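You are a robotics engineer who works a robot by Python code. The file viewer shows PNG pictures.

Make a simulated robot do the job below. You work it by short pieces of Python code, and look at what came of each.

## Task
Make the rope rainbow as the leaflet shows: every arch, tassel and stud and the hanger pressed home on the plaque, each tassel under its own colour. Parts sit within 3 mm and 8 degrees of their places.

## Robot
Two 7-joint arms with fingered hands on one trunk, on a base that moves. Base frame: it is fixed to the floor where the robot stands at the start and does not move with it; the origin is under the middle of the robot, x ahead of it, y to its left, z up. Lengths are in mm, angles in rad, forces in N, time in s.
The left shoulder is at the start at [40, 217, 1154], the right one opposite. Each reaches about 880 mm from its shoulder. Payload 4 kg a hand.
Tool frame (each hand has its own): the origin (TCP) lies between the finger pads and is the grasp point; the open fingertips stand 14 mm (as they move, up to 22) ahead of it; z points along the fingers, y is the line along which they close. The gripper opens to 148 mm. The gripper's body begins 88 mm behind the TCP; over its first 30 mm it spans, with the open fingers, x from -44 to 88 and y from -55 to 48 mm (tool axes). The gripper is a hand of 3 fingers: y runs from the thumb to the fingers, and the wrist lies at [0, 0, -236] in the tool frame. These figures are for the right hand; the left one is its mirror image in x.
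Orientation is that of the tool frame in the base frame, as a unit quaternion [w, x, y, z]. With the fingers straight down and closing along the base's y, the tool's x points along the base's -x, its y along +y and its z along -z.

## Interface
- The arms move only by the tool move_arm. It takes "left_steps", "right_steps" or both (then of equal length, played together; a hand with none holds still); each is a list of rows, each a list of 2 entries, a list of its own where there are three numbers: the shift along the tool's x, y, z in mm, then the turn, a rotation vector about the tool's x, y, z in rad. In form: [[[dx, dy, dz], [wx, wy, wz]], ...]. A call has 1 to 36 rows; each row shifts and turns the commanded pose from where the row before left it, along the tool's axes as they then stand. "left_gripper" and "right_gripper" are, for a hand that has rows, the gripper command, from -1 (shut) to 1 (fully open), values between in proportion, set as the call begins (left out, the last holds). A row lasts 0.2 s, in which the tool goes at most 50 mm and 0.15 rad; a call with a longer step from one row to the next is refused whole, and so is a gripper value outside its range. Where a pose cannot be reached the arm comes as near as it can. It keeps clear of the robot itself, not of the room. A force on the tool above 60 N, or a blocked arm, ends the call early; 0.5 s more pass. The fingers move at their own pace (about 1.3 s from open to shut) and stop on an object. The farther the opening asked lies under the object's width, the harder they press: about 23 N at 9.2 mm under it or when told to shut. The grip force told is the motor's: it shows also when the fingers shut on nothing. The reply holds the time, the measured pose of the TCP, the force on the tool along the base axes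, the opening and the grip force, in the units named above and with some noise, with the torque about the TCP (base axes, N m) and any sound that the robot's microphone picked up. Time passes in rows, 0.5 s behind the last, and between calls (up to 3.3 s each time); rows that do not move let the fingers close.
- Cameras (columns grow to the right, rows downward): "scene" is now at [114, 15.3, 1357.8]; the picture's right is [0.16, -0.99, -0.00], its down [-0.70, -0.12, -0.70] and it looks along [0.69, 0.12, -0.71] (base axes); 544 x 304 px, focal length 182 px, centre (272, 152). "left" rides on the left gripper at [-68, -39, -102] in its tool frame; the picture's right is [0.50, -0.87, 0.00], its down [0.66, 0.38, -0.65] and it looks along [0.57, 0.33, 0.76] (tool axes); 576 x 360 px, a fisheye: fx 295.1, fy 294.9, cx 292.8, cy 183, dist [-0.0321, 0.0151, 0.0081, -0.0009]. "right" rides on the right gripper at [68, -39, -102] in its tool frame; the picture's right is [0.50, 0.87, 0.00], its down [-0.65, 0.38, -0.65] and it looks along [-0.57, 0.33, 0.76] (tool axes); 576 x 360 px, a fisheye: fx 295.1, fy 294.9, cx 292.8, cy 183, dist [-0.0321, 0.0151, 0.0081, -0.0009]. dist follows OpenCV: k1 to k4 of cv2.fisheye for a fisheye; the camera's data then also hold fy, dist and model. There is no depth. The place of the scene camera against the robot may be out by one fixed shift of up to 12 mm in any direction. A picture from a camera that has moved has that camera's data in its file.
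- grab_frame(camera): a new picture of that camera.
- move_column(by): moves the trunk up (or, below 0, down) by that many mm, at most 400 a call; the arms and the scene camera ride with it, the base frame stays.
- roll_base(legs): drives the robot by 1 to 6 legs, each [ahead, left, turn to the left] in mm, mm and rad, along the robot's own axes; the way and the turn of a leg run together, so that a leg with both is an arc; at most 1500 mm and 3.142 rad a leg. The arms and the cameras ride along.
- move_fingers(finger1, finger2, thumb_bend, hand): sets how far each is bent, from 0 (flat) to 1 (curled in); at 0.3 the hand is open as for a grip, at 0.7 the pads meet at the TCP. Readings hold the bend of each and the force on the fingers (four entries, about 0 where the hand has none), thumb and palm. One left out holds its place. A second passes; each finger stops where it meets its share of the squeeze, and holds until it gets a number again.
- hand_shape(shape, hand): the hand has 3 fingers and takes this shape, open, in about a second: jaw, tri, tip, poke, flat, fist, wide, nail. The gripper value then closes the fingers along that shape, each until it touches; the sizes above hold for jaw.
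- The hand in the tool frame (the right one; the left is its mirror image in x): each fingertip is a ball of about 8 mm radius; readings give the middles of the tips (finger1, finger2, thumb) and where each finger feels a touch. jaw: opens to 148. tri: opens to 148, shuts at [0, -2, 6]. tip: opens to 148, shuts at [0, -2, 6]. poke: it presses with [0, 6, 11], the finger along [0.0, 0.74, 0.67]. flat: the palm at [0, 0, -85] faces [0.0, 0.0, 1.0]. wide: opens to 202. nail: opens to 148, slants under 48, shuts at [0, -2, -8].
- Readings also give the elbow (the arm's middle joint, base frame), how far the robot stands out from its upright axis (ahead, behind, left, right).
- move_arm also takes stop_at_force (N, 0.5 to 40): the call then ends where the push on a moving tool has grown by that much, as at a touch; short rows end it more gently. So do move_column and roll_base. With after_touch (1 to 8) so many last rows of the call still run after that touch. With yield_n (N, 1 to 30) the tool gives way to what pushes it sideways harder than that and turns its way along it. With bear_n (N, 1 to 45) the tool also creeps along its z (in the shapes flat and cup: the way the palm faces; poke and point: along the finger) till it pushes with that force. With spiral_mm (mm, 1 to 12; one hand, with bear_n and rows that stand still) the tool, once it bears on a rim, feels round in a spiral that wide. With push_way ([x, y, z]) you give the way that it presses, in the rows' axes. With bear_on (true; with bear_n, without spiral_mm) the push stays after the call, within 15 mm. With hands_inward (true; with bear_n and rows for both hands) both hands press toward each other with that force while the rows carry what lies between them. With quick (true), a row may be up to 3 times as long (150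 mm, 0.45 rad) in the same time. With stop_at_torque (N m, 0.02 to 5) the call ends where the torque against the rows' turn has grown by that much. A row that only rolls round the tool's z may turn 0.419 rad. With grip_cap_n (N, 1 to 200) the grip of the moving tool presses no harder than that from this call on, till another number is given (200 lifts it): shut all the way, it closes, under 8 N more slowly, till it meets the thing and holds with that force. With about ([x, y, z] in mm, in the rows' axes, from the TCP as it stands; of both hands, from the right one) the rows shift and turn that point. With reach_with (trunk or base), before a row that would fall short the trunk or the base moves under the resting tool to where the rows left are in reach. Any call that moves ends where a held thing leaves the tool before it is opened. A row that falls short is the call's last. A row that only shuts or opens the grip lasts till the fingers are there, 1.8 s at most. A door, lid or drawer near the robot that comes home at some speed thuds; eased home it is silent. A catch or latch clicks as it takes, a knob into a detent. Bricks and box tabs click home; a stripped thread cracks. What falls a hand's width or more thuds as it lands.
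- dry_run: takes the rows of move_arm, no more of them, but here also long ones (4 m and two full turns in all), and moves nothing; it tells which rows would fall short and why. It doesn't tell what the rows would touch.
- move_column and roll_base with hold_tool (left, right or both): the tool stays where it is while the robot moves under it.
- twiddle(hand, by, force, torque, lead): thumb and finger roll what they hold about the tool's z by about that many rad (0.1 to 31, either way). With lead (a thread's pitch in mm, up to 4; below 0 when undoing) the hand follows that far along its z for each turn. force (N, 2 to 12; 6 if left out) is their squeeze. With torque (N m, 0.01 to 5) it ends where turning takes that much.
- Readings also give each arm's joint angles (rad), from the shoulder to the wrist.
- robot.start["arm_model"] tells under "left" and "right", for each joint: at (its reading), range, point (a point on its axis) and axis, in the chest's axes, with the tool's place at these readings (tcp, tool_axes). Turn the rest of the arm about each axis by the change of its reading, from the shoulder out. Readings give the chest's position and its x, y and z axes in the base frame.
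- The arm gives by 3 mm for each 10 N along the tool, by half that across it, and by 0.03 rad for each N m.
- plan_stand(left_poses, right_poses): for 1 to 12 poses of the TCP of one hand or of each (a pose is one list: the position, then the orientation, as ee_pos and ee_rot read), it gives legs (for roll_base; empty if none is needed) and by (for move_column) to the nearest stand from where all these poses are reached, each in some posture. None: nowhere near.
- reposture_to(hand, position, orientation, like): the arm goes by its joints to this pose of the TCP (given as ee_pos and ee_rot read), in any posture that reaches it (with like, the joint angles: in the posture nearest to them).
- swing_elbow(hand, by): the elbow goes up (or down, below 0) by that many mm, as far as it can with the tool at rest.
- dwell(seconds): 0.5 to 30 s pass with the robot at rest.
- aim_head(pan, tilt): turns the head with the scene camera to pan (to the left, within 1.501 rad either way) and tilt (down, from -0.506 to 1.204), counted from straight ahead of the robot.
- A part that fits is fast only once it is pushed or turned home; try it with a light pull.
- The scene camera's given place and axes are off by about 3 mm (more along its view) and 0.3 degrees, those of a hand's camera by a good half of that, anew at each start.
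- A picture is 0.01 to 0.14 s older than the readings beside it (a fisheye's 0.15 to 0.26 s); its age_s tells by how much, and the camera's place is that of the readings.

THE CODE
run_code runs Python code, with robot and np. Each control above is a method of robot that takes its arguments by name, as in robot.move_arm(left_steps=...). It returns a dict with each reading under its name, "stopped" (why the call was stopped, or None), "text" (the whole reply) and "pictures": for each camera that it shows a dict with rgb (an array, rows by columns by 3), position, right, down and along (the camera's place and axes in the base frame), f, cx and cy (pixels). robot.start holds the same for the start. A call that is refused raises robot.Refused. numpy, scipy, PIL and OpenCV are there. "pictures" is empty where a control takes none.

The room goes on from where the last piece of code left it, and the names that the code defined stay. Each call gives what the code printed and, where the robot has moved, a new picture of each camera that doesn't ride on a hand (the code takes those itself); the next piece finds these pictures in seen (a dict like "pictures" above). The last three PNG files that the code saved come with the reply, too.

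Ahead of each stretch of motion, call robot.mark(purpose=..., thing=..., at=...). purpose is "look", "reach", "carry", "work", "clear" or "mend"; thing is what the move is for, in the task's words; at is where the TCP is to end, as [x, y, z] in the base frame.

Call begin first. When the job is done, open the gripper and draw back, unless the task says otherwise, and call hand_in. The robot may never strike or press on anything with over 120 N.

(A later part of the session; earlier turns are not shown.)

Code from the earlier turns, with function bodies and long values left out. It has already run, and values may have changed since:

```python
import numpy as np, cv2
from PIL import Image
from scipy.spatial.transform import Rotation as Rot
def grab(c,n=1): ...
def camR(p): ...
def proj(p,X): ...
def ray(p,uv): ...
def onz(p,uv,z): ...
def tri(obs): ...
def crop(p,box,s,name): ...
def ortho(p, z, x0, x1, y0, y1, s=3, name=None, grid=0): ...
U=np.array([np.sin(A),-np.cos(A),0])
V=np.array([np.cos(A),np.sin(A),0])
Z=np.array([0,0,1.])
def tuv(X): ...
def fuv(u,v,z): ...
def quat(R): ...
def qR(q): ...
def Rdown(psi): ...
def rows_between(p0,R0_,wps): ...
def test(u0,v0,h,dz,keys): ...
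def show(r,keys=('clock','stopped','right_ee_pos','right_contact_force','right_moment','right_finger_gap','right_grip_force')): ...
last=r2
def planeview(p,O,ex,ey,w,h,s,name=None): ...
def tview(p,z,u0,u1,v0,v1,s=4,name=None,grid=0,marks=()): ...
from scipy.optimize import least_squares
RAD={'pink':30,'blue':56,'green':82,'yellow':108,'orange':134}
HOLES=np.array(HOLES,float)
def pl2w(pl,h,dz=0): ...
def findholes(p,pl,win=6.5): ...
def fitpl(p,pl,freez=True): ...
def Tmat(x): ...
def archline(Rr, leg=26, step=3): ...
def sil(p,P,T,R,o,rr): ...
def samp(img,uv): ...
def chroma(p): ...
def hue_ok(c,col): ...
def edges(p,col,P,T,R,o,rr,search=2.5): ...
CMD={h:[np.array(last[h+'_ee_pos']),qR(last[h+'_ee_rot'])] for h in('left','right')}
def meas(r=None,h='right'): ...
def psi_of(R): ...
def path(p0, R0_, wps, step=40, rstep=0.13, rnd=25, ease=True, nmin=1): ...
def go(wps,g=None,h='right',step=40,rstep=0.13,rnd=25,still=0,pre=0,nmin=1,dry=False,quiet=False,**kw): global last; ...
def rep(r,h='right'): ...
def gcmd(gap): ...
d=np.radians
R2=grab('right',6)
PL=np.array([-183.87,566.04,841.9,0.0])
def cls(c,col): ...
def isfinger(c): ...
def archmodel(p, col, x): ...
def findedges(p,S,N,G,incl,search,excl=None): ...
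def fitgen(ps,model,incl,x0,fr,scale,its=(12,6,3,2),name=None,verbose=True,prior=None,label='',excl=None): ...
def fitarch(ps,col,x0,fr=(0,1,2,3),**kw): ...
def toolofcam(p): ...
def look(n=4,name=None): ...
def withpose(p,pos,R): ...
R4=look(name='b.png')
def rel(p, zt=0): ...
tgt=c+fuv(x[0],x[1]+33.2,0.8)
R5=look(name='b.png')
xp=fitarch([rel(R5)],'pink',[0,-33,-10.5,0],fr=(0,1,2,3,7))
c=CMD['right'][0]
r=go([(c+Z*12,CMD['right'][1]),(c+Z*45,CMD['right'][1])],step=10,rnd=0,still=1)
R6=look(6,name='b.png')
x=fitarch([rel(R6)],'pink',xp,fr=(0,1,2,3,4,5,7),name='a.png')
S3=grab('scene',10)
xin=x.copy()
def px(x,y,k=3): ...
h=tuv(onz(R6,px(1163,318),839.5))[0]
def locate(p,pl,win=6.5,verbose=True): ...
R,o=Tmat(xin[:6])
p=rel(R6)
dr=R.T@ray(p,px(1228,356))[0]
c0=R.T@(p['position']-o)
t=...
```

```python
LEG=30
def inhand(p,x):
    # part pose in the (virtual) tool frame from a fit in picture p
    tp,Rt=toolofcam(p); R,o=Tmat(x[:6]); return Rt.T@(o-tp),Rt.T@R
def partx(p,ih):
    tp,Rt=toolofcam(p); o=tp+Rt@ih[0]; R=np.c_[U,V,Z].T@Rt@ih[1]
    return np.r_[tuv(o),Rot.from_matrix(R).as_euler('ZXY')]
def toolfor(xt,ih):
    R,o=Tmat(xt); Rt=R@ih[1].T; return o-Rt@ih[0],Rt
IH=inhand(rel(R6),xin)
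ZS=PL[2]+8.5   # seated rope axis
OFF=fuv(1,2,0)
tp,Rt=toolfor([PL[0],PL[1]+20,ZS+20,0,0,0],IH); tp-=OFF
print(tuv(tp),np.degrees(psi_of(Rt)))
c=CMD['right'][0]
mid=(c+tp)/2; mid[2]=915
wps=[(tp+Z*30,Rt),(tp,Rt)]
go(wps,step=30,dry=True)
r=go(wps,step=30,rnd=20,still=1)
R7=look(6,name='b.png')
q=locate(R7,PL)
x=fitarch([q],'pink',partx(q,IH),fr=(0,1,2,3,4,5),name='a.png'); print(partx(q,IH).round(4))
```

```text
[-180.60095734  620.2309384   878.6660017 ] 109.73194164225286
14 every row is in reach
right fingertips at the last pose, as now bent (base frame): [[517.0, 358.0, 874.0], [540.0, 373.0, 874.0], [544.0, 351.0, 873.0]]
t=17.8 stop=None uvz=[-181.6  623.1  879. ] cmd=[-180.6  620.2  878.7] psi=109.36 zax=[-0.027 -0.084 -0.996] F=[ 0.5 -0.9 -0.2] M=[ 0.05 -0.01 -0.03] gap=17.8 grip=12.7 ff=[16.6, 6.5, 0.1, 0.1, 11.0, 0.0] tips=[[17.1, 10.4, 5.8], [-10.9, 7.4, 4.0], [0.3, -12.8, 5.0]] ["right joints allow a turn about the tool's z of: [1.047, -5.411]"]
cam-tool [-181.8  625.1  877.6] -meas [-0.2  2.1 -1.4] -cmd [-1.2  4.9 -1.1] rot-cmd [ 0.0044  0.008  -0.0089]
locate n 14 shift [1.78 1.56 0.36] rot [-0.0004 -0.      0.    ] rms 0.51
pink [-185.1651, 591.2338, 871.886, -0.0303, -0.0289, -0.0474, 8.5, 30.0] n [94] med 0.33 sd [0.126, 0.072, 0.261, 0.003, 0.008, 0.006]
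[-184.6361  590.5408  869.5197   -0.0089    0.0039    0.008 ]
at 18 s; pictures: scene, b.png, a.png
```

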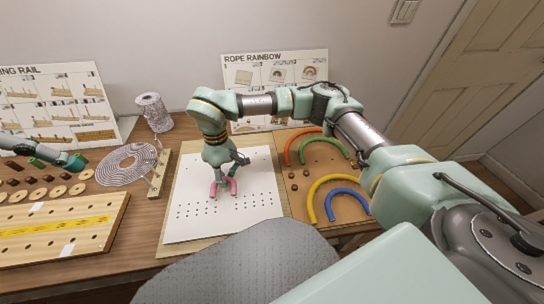

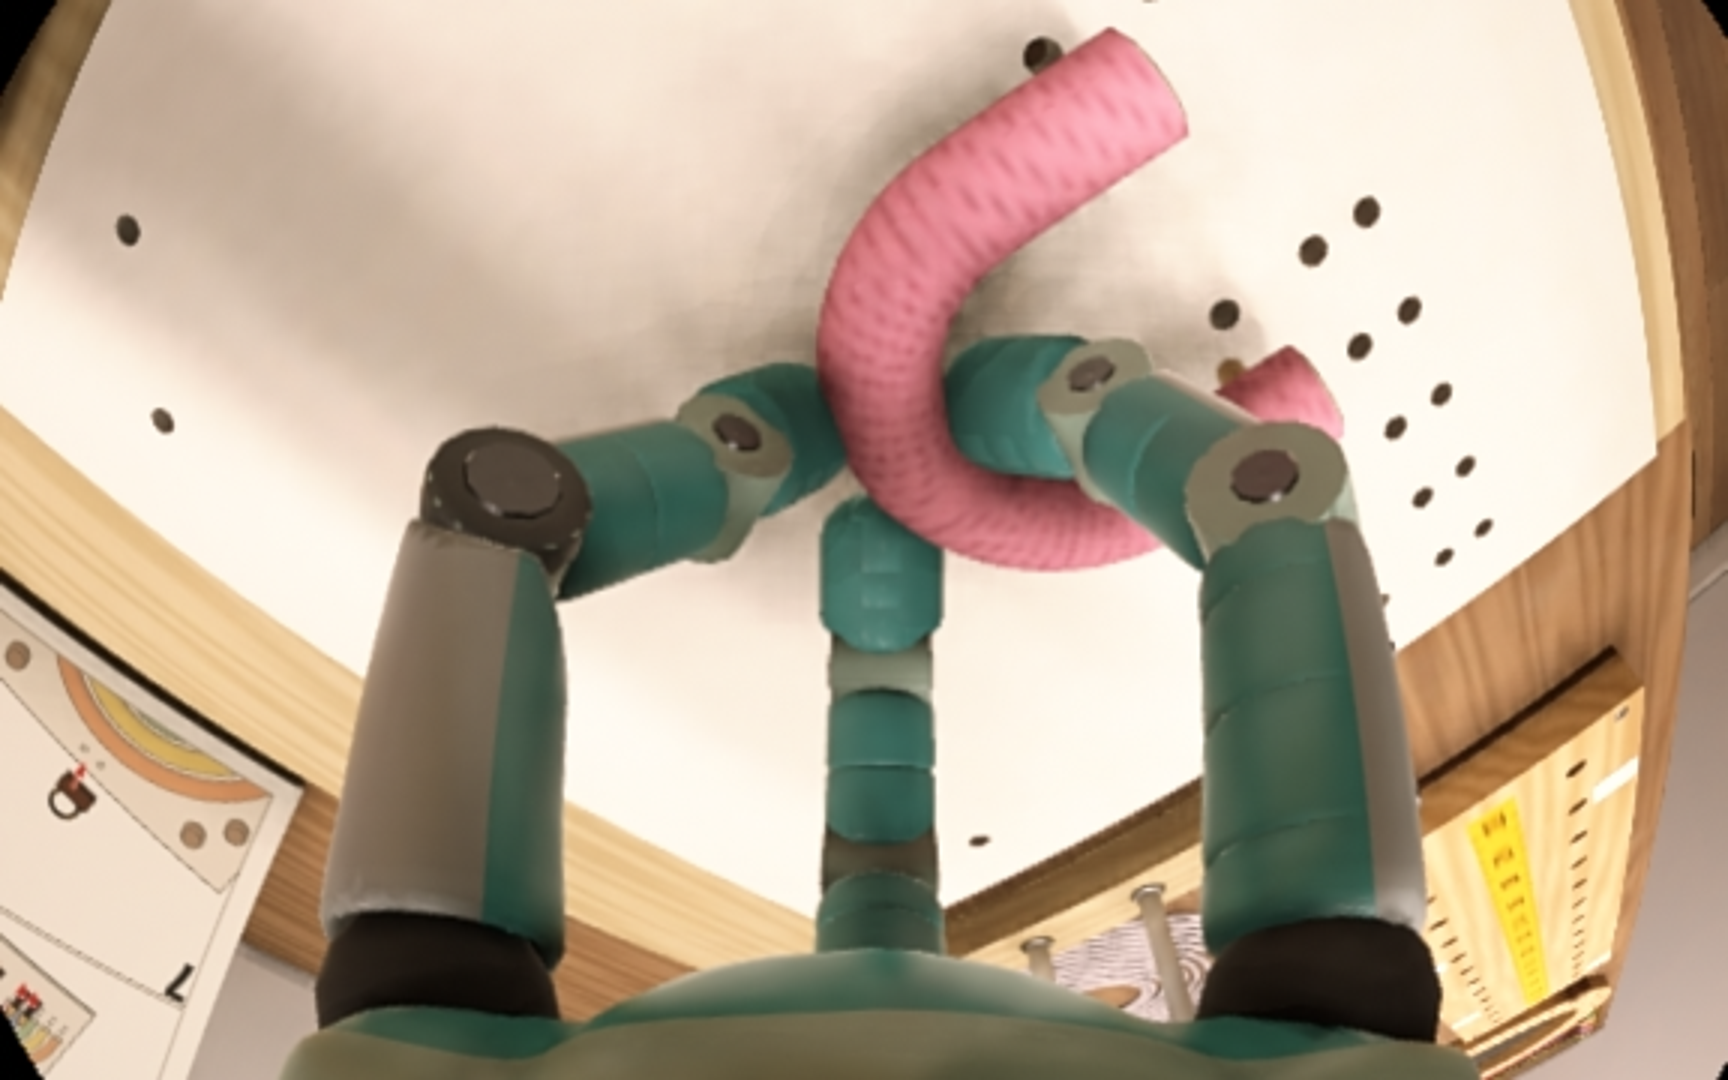

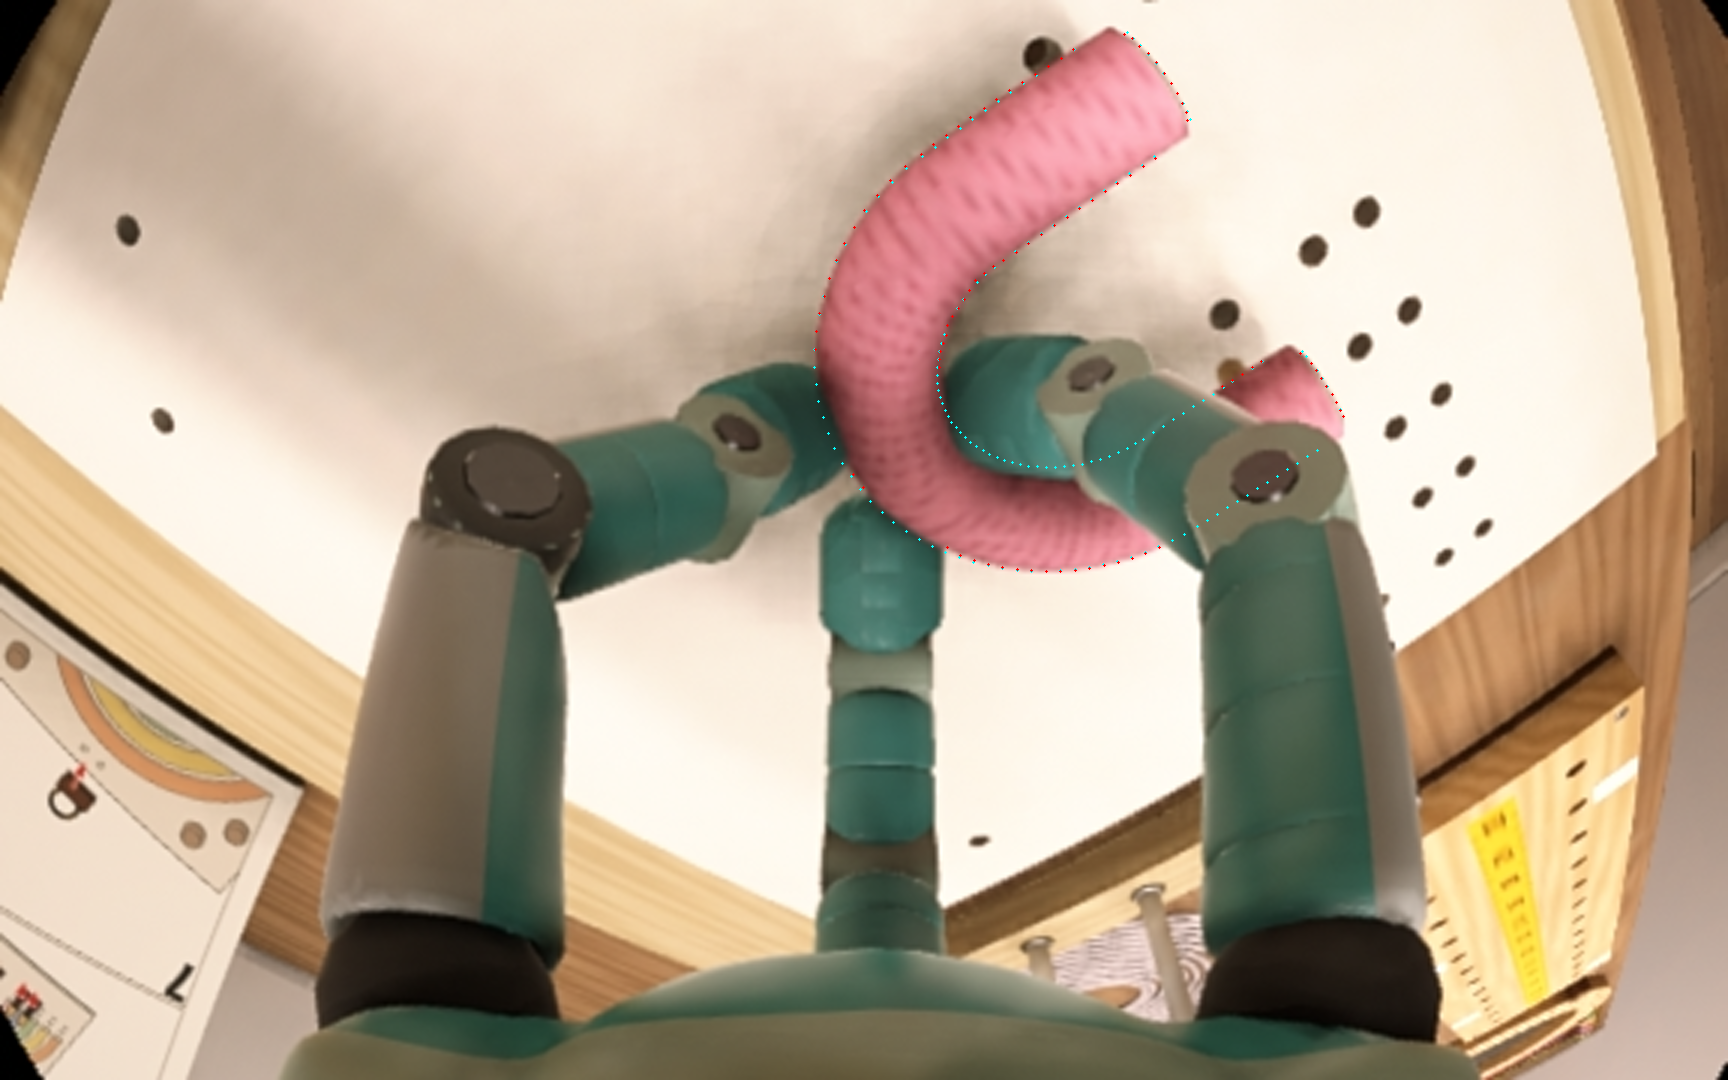

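```python
def findholes_s(p,pl):
    g=p['rgb'].astype(float).mean(2); out=[]
    uv=proj(p,pl2w(pl,HOLES))
    for i,q in enumerate(uv):
        x0,y0=np.round(q).astype(int)
        w=g[y0-1:y0+2,x0-1:x0+2]; k=np.unravel_index(w.argmin(),w.shape); y0+=k[0]-1;x0+=k[1]-1
        w=g[y0-2:y0+3,x0-2:x0+3]; ring=np.r_[w[0],w[-1],w[1:-1,0],w[1:-1,-1]]; bg=np.median(ring)
        if bg<120 or w.min()>bg*.85 or ring.min()<bg*.85: continue
        ww=np.clip(bg-w[1:4,1:4],0,None); yy,xx=np.mgrid[-1:2,-1:2]
        out.append((i,np.array([x0+(ww*xx).sum()/ww.sum(),y0+(ww*yy).sum()/ww.sum()])))
    return out
def locate_s(p,pl,y0=np.zeros(6)):
    def mk(y):
        q=dict(p); q['position']=p['position']+y[:3]; C=Rot.from_rotvec(y[3:]).as_matrix()@camR(p); q['right'],q['down'],q['along']=C.T; return q
    y=y0.copy()
    for it in range(3):
        f=findholes_s(mk(y),pl); idx=[i for i,_ in f]; uv=np.array([x for _,x in f]); W=pl2w(pl,HOLES[idx])
        s=least_squares(lambda y:np.r_[(proj(mk(y),W)-uv).ravel()/.15,y[:3]/8,y[3:]/.005],y,x_scale=[1,1,1,.002,.002,.002],loss='soft_l1'); y=s.x
    print('scene n',len(idx),tuv(y[:3]).round(2),tuv(y[3:]).round(4),np.sqrt(np.mean(s.fun[:-6]**2)).round(2)); return mk(y),y
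_,YS=locate_s(S3,PL)
S4=grab('scene',10); sq,_=locate_s(S4,PL,YS)
def pins(x,col):
    R,o=Tmat(x[:6]); P=tuv(np.array([[s*RAD[col],-20,-18.3] for s in(-1,1)])@R.T+o)
    print('pin tips minus holes L,R:',(P-tuv(pl2w(PL,[[-RAD[col],0],[RAD[col],0]]))).round(2).tolist()); return P
pins(x,'pink')
x2=fitarch([sq,q],'pink',x,fr=(0,1,2,3,4,5),its=(3,2)); pins(x2,'pink')
x3=fitarch([q],'pink',x,fr=(0,1,2,3,4,5),its=(3,2),prior=[.01,.01,.1,.01,.5,.5,1,1]); 
x3=partx(q,IH); x3=fitarch([q],'pink',x3,fr=(0,1,2,3)); pins(x3,'pink')
for xx in (x,x2,x3): print(proj(q,fuv(*pins(xx,'pink')[0])), px(1230,369))
x4=fitarch([sq],'pink',x,fr=(0,1,2,3,4,5),its=(2,2),name='a.png'); pins(x4,'pink')
Image.open('a.png').crop((580,480,780,640)).resize((1000,800),Image.BICUBIC).save('a.png')
```

```text
scene n 36 [-1.31  2.85 -8.7 ] [ 0.0015 -0.005  -0.001 ] 0.43
scene n 32 [-0.17  2.32 -8.55] [ 0.0023 -0.0036  0.0002] 0.46
pin tips minus holes L,R: [[-1.01, 5.52, 10.87], [-1.1, 3.79, 13.71]]
pink [-185.1431, 591.2281, 871.8984, -0.0298, -0.0247, -0.0478, 8.5, 30.0] n [119, 94] med 0.37 sd [0.117, 0.071, 0.251, 0.003, 0.007, 0.005]
pin tips minus holes L,R: [[-0.96, 5.58, 10.79], [-1.06, 3.87, 13.65]]
pink [-185.1643, 591.233, 871.8831, -0.0303, -0.0287, -0.0476, 8.5, 30.0] n [94] med 0.33 sd [0.117, 0.071, 0.243, 0.003, 0.006, 0.005]
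pink [-185.7868, 590.8709, 869.8103, -0.0442, 0.0039, 0.008, 8.5, 30.0] n [80] med 0.16 sd [0.077, 0.056, 0.134, 0.002]
pin tips minus holes L,R: [[-2.91, 6.25, 9.77], [-2.97, 3.6, 9.29]]
pin tips minus holes L,R: [[-1.01, 5.52, 10.87], [-1.1, 3.79, 13.71]]
[[408.64783407 120.07436515]] [409.5 122.5]
pin tips minus holes L,R: [[-0.96, 5.58, 10.79], [-1.06, 3.87, 13.65]]
[[408.46305631 120.00667442]] [409.5 122.5]
pin tips minus holes L,R: [[-2.91, 6.25, 9.77], [-2.97, 3.6, 9.29]]
[[408.29394932 122.28905439]] [409.5 122.5]
pink [-182.6754, 582.7721, 882.4114, -0.0609, 0.0168, -0.0292, 8.5, 30.0] n [119] med 0.21 sd [0.829, 2.839, 4.07, 0.018, 0.037, 0.029]
pin tips minus holes L,R: [[0.6, -1.11, 21.01], [0.46, -4.79, 22.76]]
at 18 s; pictures: a.png
```

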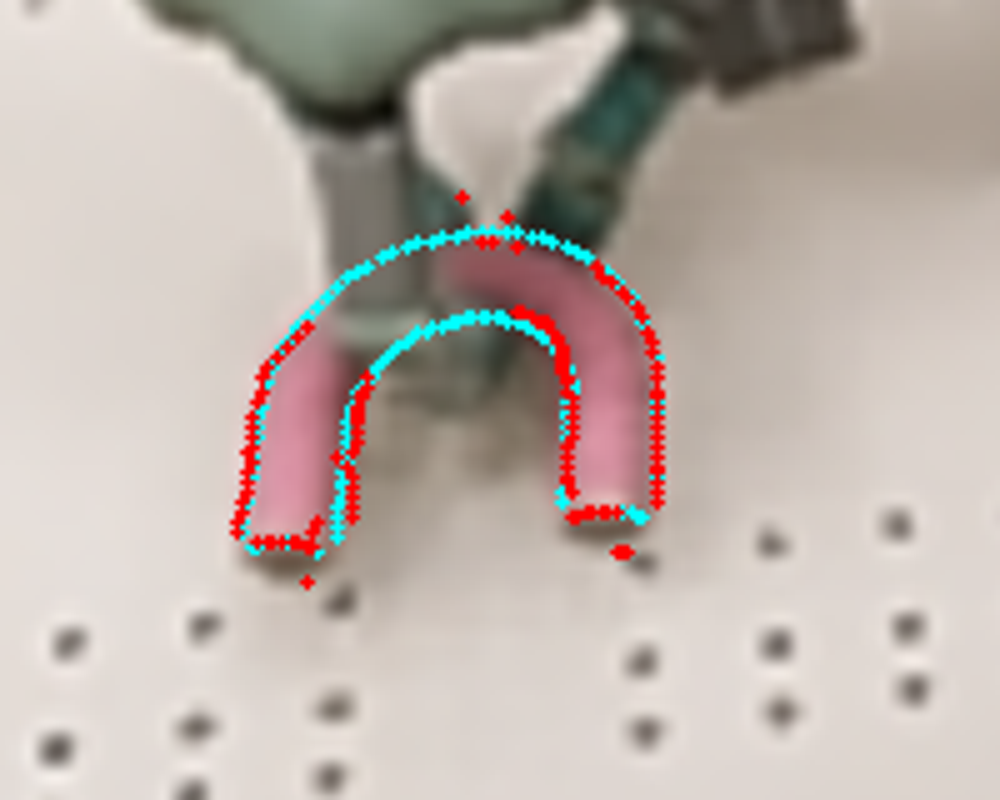

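```python
def moved(x,xt,h='right'):
    R,o=Tmat(x[:6]); R2_,o2=Tmat(xt[:6]); D=R2_@R.T; p,Rc=CMD[h]
    return o2+D@(p-o),D@Rc
xe=0.35*x+0.65*x3; pins(xe,'pink')
r=go([moved(xe,[PL[0],PL[1]+20,ZS+12.5,0,0,0])],step=6,still=1)
R8=look(6,name='b.png')
q=locate(R8,PL)
IH=inhand(locate(R7,PL,verbose=False),xe)
x=fitarch([q],'pink',partx(q,IH),fr=(0,1,2,3,4,5),its=(4,3,2),name='a.png'); pins(x,'pink')
x3=fitarch([q],'pink',partx(q,IH),fr=(0,1,2,3),its=(4,3,2)); pins(x3,'pink')
crop(R8,(370,80,460,150),12,'c.png')
```

```text
pin tips minus holes L,R: [[-2.26, 6.01, 10.15], [-2.31, 3.65, 10.83]]
t=19.2 stop=None uvz=[-179.2  617.6  871.8] cmd=[-180.   615.4  871.2] psi=111.70 zax=[-0.027 -0.077 -0.997] F=[-0.2  0.1  0.6] M=[ 0.01 -0.03 -0.01] gap=18.0 grip=12.6 ff=[16.3, 6.3, 0.1, 0.0, 10.7, 0.0] tips=[[17.1, 10.4, 5.8], [-10.9, 7.4, 4.0], [0.3, -12.8, 5.0]] ["right joints allow a turn about the tool's z of: [1.047, -5.411]"]
cam-tool [-179.   617.9  870.1] -meas [ 0.3  0.3 -1.7] -cmd [ 1.   2.5 -1.2] rot-cmd [ 0.0057  0.0004 -0.0037]
locate n 11 shift [1.45 2.65 1.55] rot [-0.001   0.0024  0.0012] rms 0.35
pink [-181.5797, 584.707, 865.472, 0.0164, -0.0213, -0.0439, 8.5, 30.0] n [90] med 0.32 sd [0.141, 0.09, 0.274, 0.003, 0.009, 0.006]
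pin tips minus holes L,R: [[3.46, -2.22, 4.4], [3.39, -1.18, 7.04]]
pink [-181.9695, 584.4911, 864.0095, 0.0049, 0.0011, -0.0055, 8.5, 30.0] n [83] med 0.32 sd [0.098, 0.069, 0.147, 0.003]
pin tips minus holes L,R: [[2.1, -1.67, 3.62], [2.1, -1.38, 3.95]]
at 19 s; pictures: scene, b.png, a.png, c.png
```

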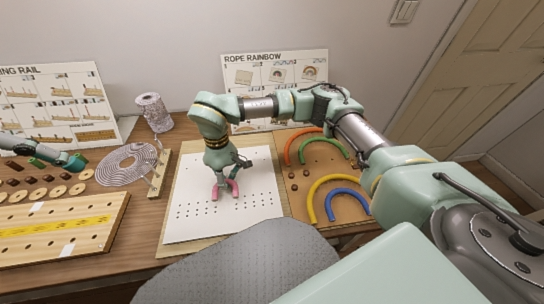

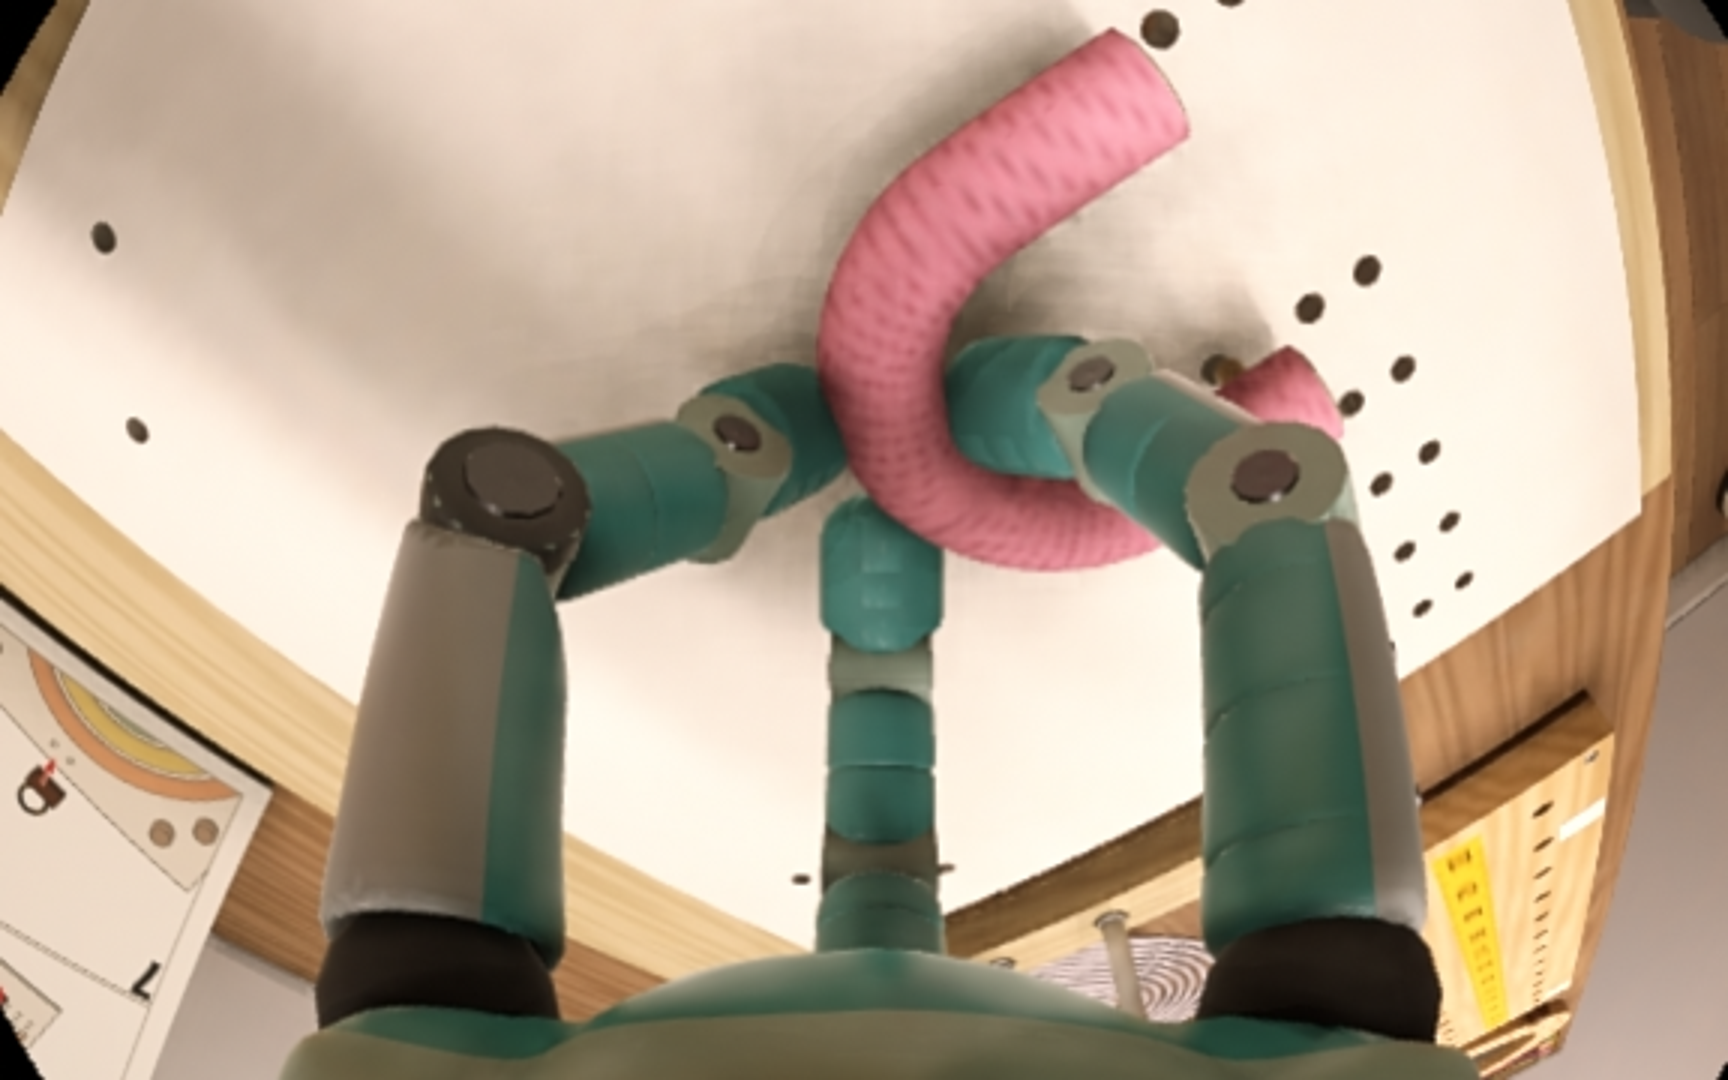

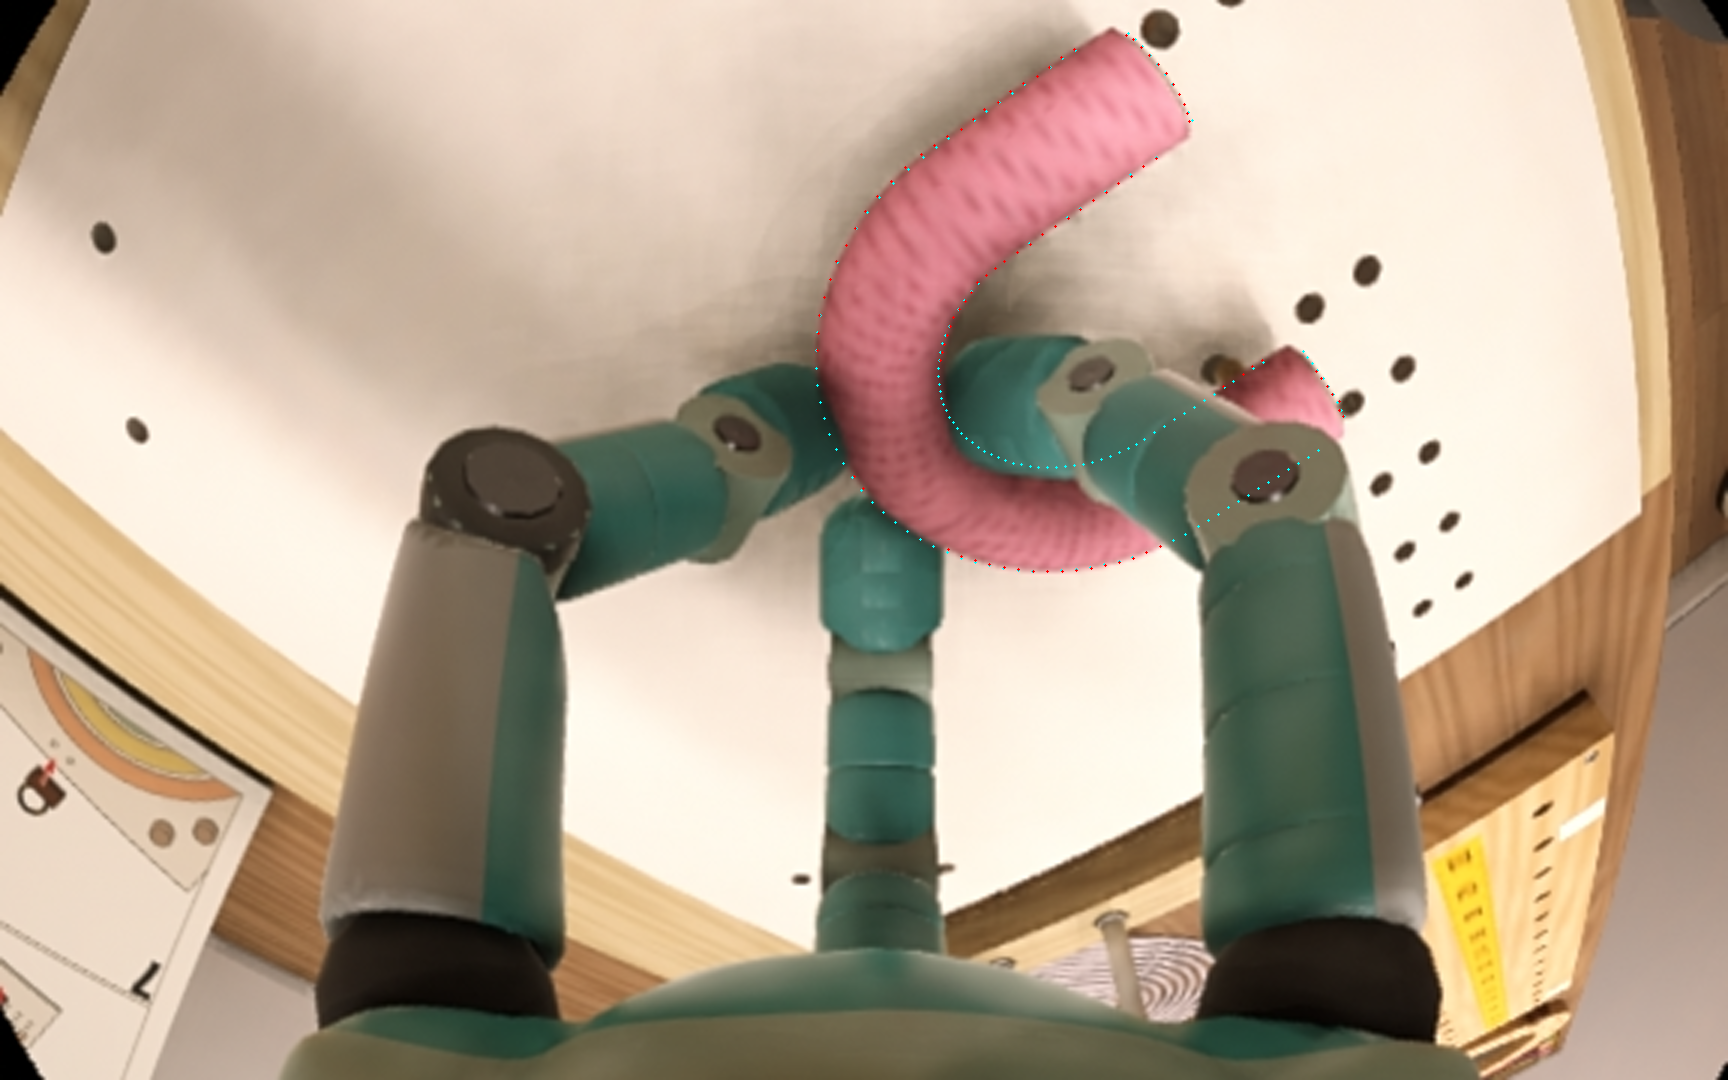

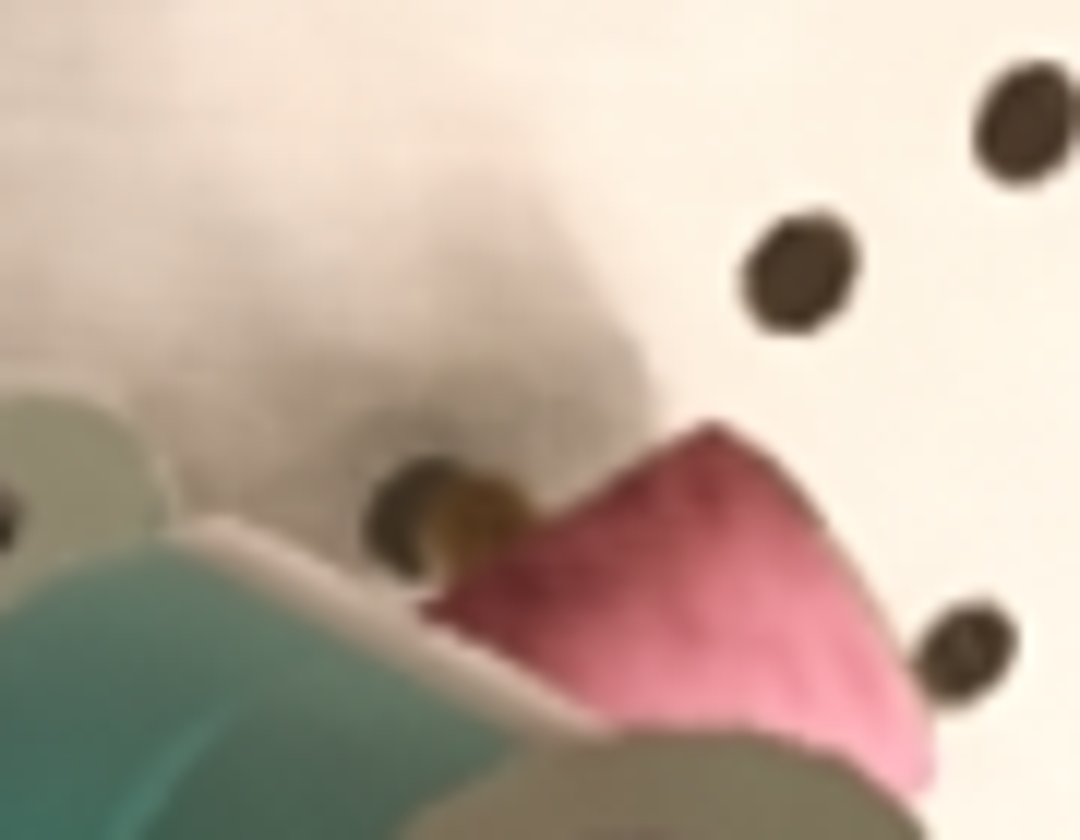

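```python
R9=look(6)
q=locate(R9,PL)
x3=fitarch([q],'pink',partx(q,IH),fr=(0,1,2,3),its=(4,3,2)); pins(x3,'pink')
print(tuv(q['position']),tuv(locate(R8,PL)['position']),R9['age_s'],R8['age_s'])
rr_=robot.grab_frame(camera='right'); print(rr_['text'],rr_['taken'])
```

```text
cam-tool [-179.   617.9  870.1] -meas [ 0.3  0.3 -1.7] -cmd [ 1.   2.5 -1.2] rot-cmd [ 0.0057  0.0004 -0.0037]
locate n 11 shift [1.45 2.65 1.55] rot [-0.001   0.0024  0.0012] rms 0.35
pink [-181.9667, 584.5023, 863.9978, 0.0044, 0.0012, -0.0054, 8.5, 30.0] n [84] med 0.31 sd [0.099, 0.07, 0.148, 0.003]
pin tips minus holes L,R: [[2.09, -1.65, 3.61], [2.09, -1.38, 3.94]]
locate n 11 shift [1.45 2.65 1.55] rot [-0.001   0.0024  0.0012] rms 0.35
[-112.85300338  579.73079241  975.05105713] [-112.85588419  579.73128869  975.05316921] 0.204 0.204
taken
at 19 s; pictures: none, as the robot has not moved
```

```python
p1,R1_=moved(x3,[PL[0]+.3,PL[1]+19.8,ZS+11.5,x3[3]*.5,x3[4],x3[5]])
r=go([(p1,R1_),(p1-Z*14,R1_)],step=2.5,rnd=0,stop_at_force=7)
print(r.get('right_touch'))
R10=look(6,name='b.png')
q=locate(R10,PL)
x=fitarch([q],'pink',partx(q,IH),fr=(0,1,2,3,4,5),its=(6,4,3,2)); pins(x,'pink')
x3=fitarch([q],'pink',partx(q,IH),fr=(0,1,2,3),its=(6,4,3,2)); pins(x3,'pink')
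crop(R10,(370,80,460,150),12,'c.png')
```

```text
t=21.4 stop=stopped in row 8 (right hand): the force on the tool changed by as much as was asked; the commanded pose now lies on the row's line, as far along as the tool got uvz=[-181.2  619.2  859.8] cmd=[-181.2  619.2  859.8] psi=111.91 zax=[-0.027 -0.079 -0.997] F=[1.2 0.2 1.8] M=[ 0.05 -0.06  0.04] gap=19.3 grip=17.8 ff=[21.6, 9.3, 0.0, 0.0, 16.5, 0.0] tips=[[16.2, 10.6, 4.8], [-9.5, 6.2, 3.6], [0.1, -12.4, 4.5]] ["right joints allow a turn about the tool's z of: [1.047, -5.411]", "stopped in row 8 (right hand): the force on the tool changed by as much as was asked; the commanded pose now lies on the row's line, as far along as the tool got"]
[[13.0, 6.7, 4.9], [-4.5, 8.4, 4.1], [2.2, -8.5, 5.3]]
cam-tool [-180.8  621.   860. ] -meas [0.4 1.8 0.2] -cmd [0.4 1.8 0.2] rot-cmd [ 0.0025  0.0004 -0.0011]
locate n 12 shift [1.48 1.34 0.58] rot [-0.0013  0.0013 -0.0015] rms 0.22
pink [-183.313, 586.5199, 855.0954, 0.0087, -0.044, -0.0457, 8.5, 30.0] n [91] med 0.19 sd [0.125, 0.067, 0.23, 0.003, 0.008, 0.006]
pin tips minus holes L,R: [[1.6, -0.62, -5.56], [1.54, 0.02, -2.82]]
pink [-183.6194, 586.2175, 853.4306, 0.0004, -0.0007, -0.009, 8.5, 30.0] n [80] med 0.28 sd [0.116, 0.06, 0.153, 0.002]
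pin tips minus holes L,R: [[0.42, 0.15, -7.03], [0.42, 0.18, -6.49]]
at 21 s; pictures: scene, b.png, c.png
```

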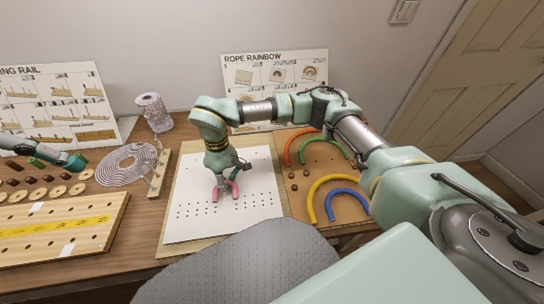

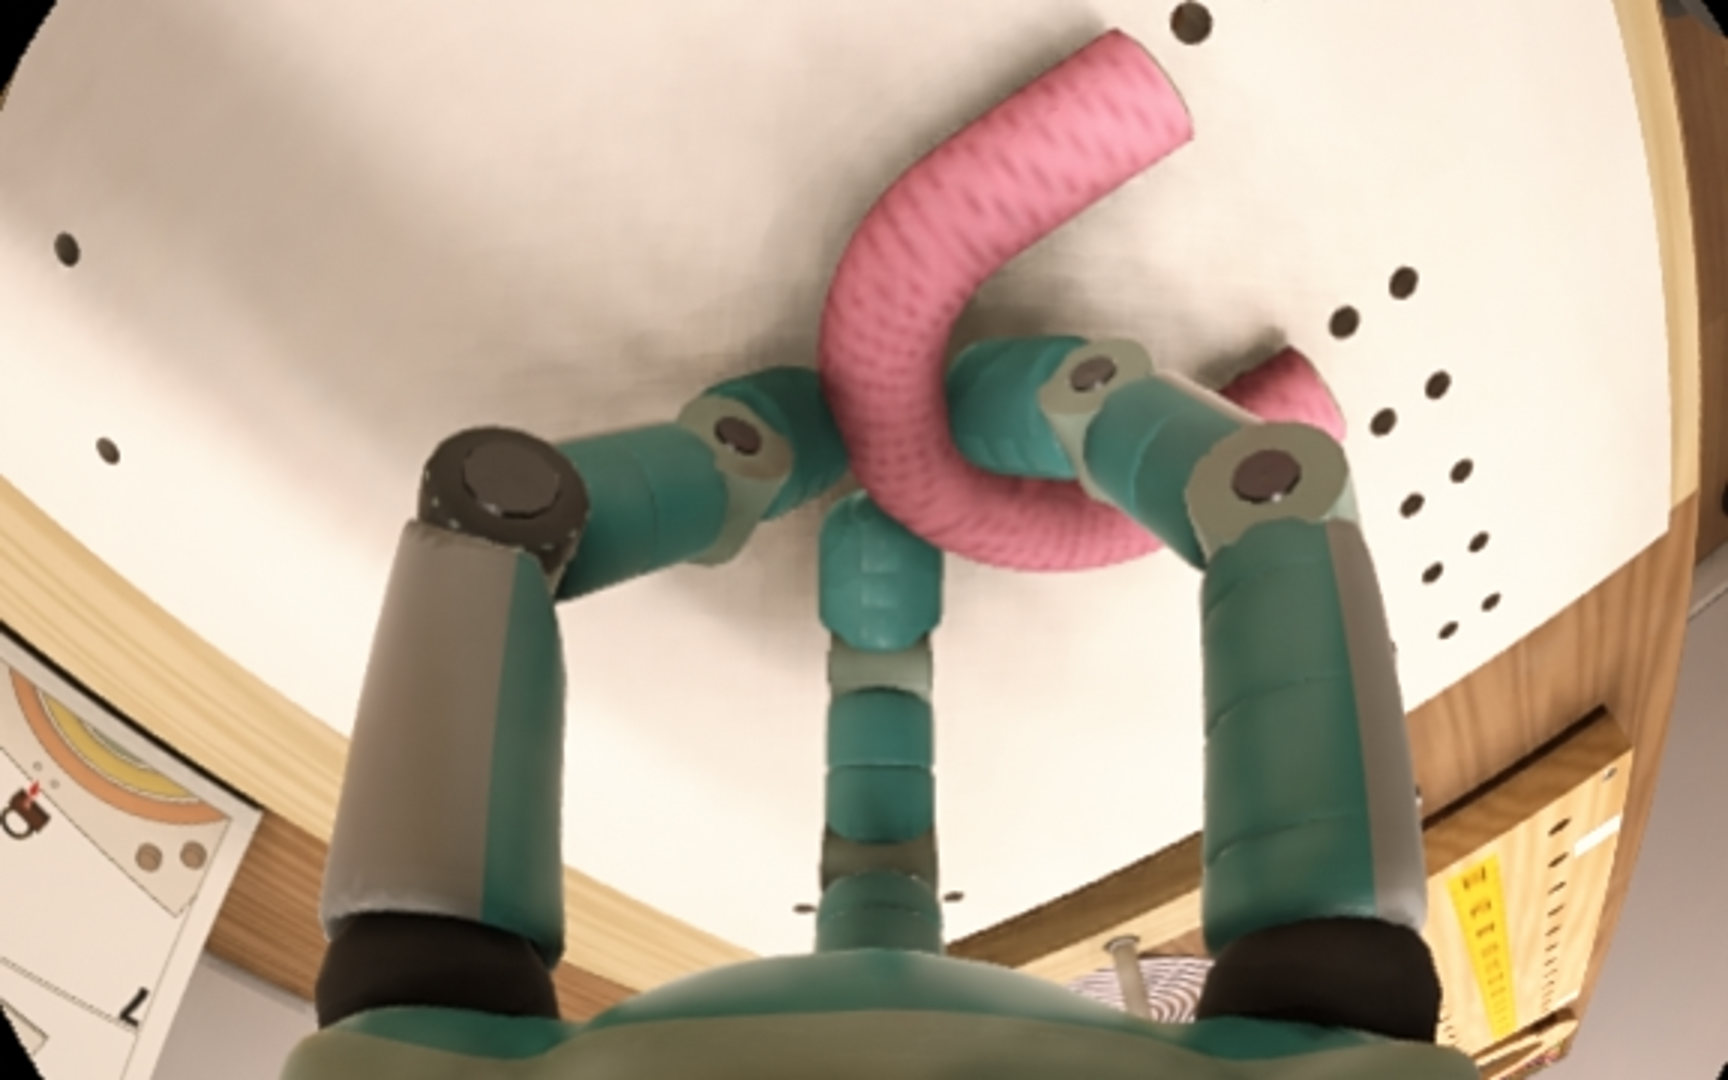

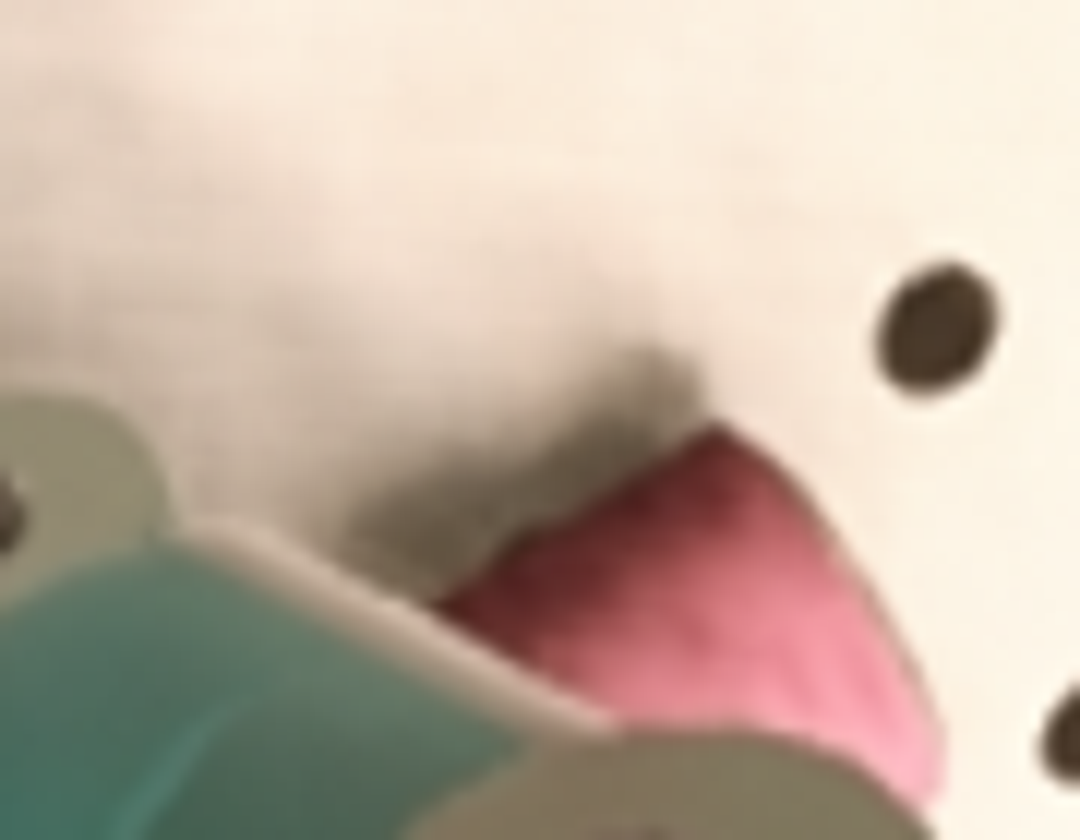

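```python
robot.mark(purpose='work',thing='pink arch',at=list(fuv(PL[0]+30,PL[1],877)))
c,Rc=CMD['right']
r=go([(c+Z*27,Rdown(d(113)))],g=gcmd(34),step=12,pre=2)
OFF=fuv(1.5,3,0.5)
r=go([(fuv(PL[0]+30,PL[1]+2,888)-OFF,Rdown(d(115)))],g=gcmd(0.5),step=22,still=1)
R11=look(6,name='b.png')
q=locate(R11,PL); print(tuv(toolofcam(q)[0]))
x=fitarch([q],'pink',[PL[0],PL[1]+20,853,0],fr=(0,1,2,3,4,5),its=(6,4,3,2)); pins(x,'pink')
x=fitarch([q],'pink',[PL[0],PL[1]+20,853,0],fr=(2,),its=(6,4,3,2)); pins(x,'pink')
```

```text
t=23.9 stop=None uvz=[-183.1  618.6  884.7] cmd=[-181.2  619.2  886.8] psi=112.95 zax=[ 0.    -0.004 -1.   ] F=[-0.3 -0.3  0.7] M=[-0.   -0.01  0.01] gap=33.0 grip=0.1 ff=[0.0, 0.0, 0.0, 0.1, 0.0, 0.1] tips=[[22.2, 13.1, 6.0], [-22.5, 12.4, 5.5], [-0.2, -25.0, 6.0]] ["right joints allow a turn about the tool's z of: [1.047, -5.585]"]
t=25.4 stop=None uvz=[-155.7  564.7  887.6] cmd=[-155.4  565.   887.5] psi=114.95 zax=[ 0.    -0.002 -1.   ] F=[ 0.4 -0.5  0.3] M=[ 0.02 -0.02  0.01] gap=0.0 grip=13.1 ff=[0.0, 0.0, 0.0, 0.0, 0.0, 0.0] tips=[[6.9, 4.3, 7.3], [-8.7, 5.6, 7.1], [-0.5, -6.2, 6.1]] ["right joints allow a turn about the tool's z of: [0.873, -5.76]"]
cam-tool [-156.7  565.2  887.2] -meas [-0.9  0.5 -0.4] -cmd [-1.3  0.2 -0.3] rot-cmd [-0.0004  0.001  -0.0016]
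locate n 9 shift [2.02 1.89 1.12] rot [-0.0015  0.0023 -0.0007] rms 0.37
[-154.86993039  567.02434628  888.45349425]
pink [-182.2288, 584.913, 853.4325, 0.0051, 0.0005, -0.0046, 8.5, 30.0] n [65] med 0.12 sd [0.877, 1.043, 1.704, 0.01, 0.009, 0.025]
pin tips minus holes L,R: [[1.83, -1.27, -6.92], [1.83, -0.96, -6.64]]
pink [-183.87, 586.04, 851.5781, 0.0, 0.0, 0.0, 8.5, 30.0] n [64] med 0.39 sd [0.104]
pin tips minus holes L,R: [[-0.0, 0.0, -8.62], [0.0, 0.0, -8.62]]
at 26 s; pictures: scene, b.png
```

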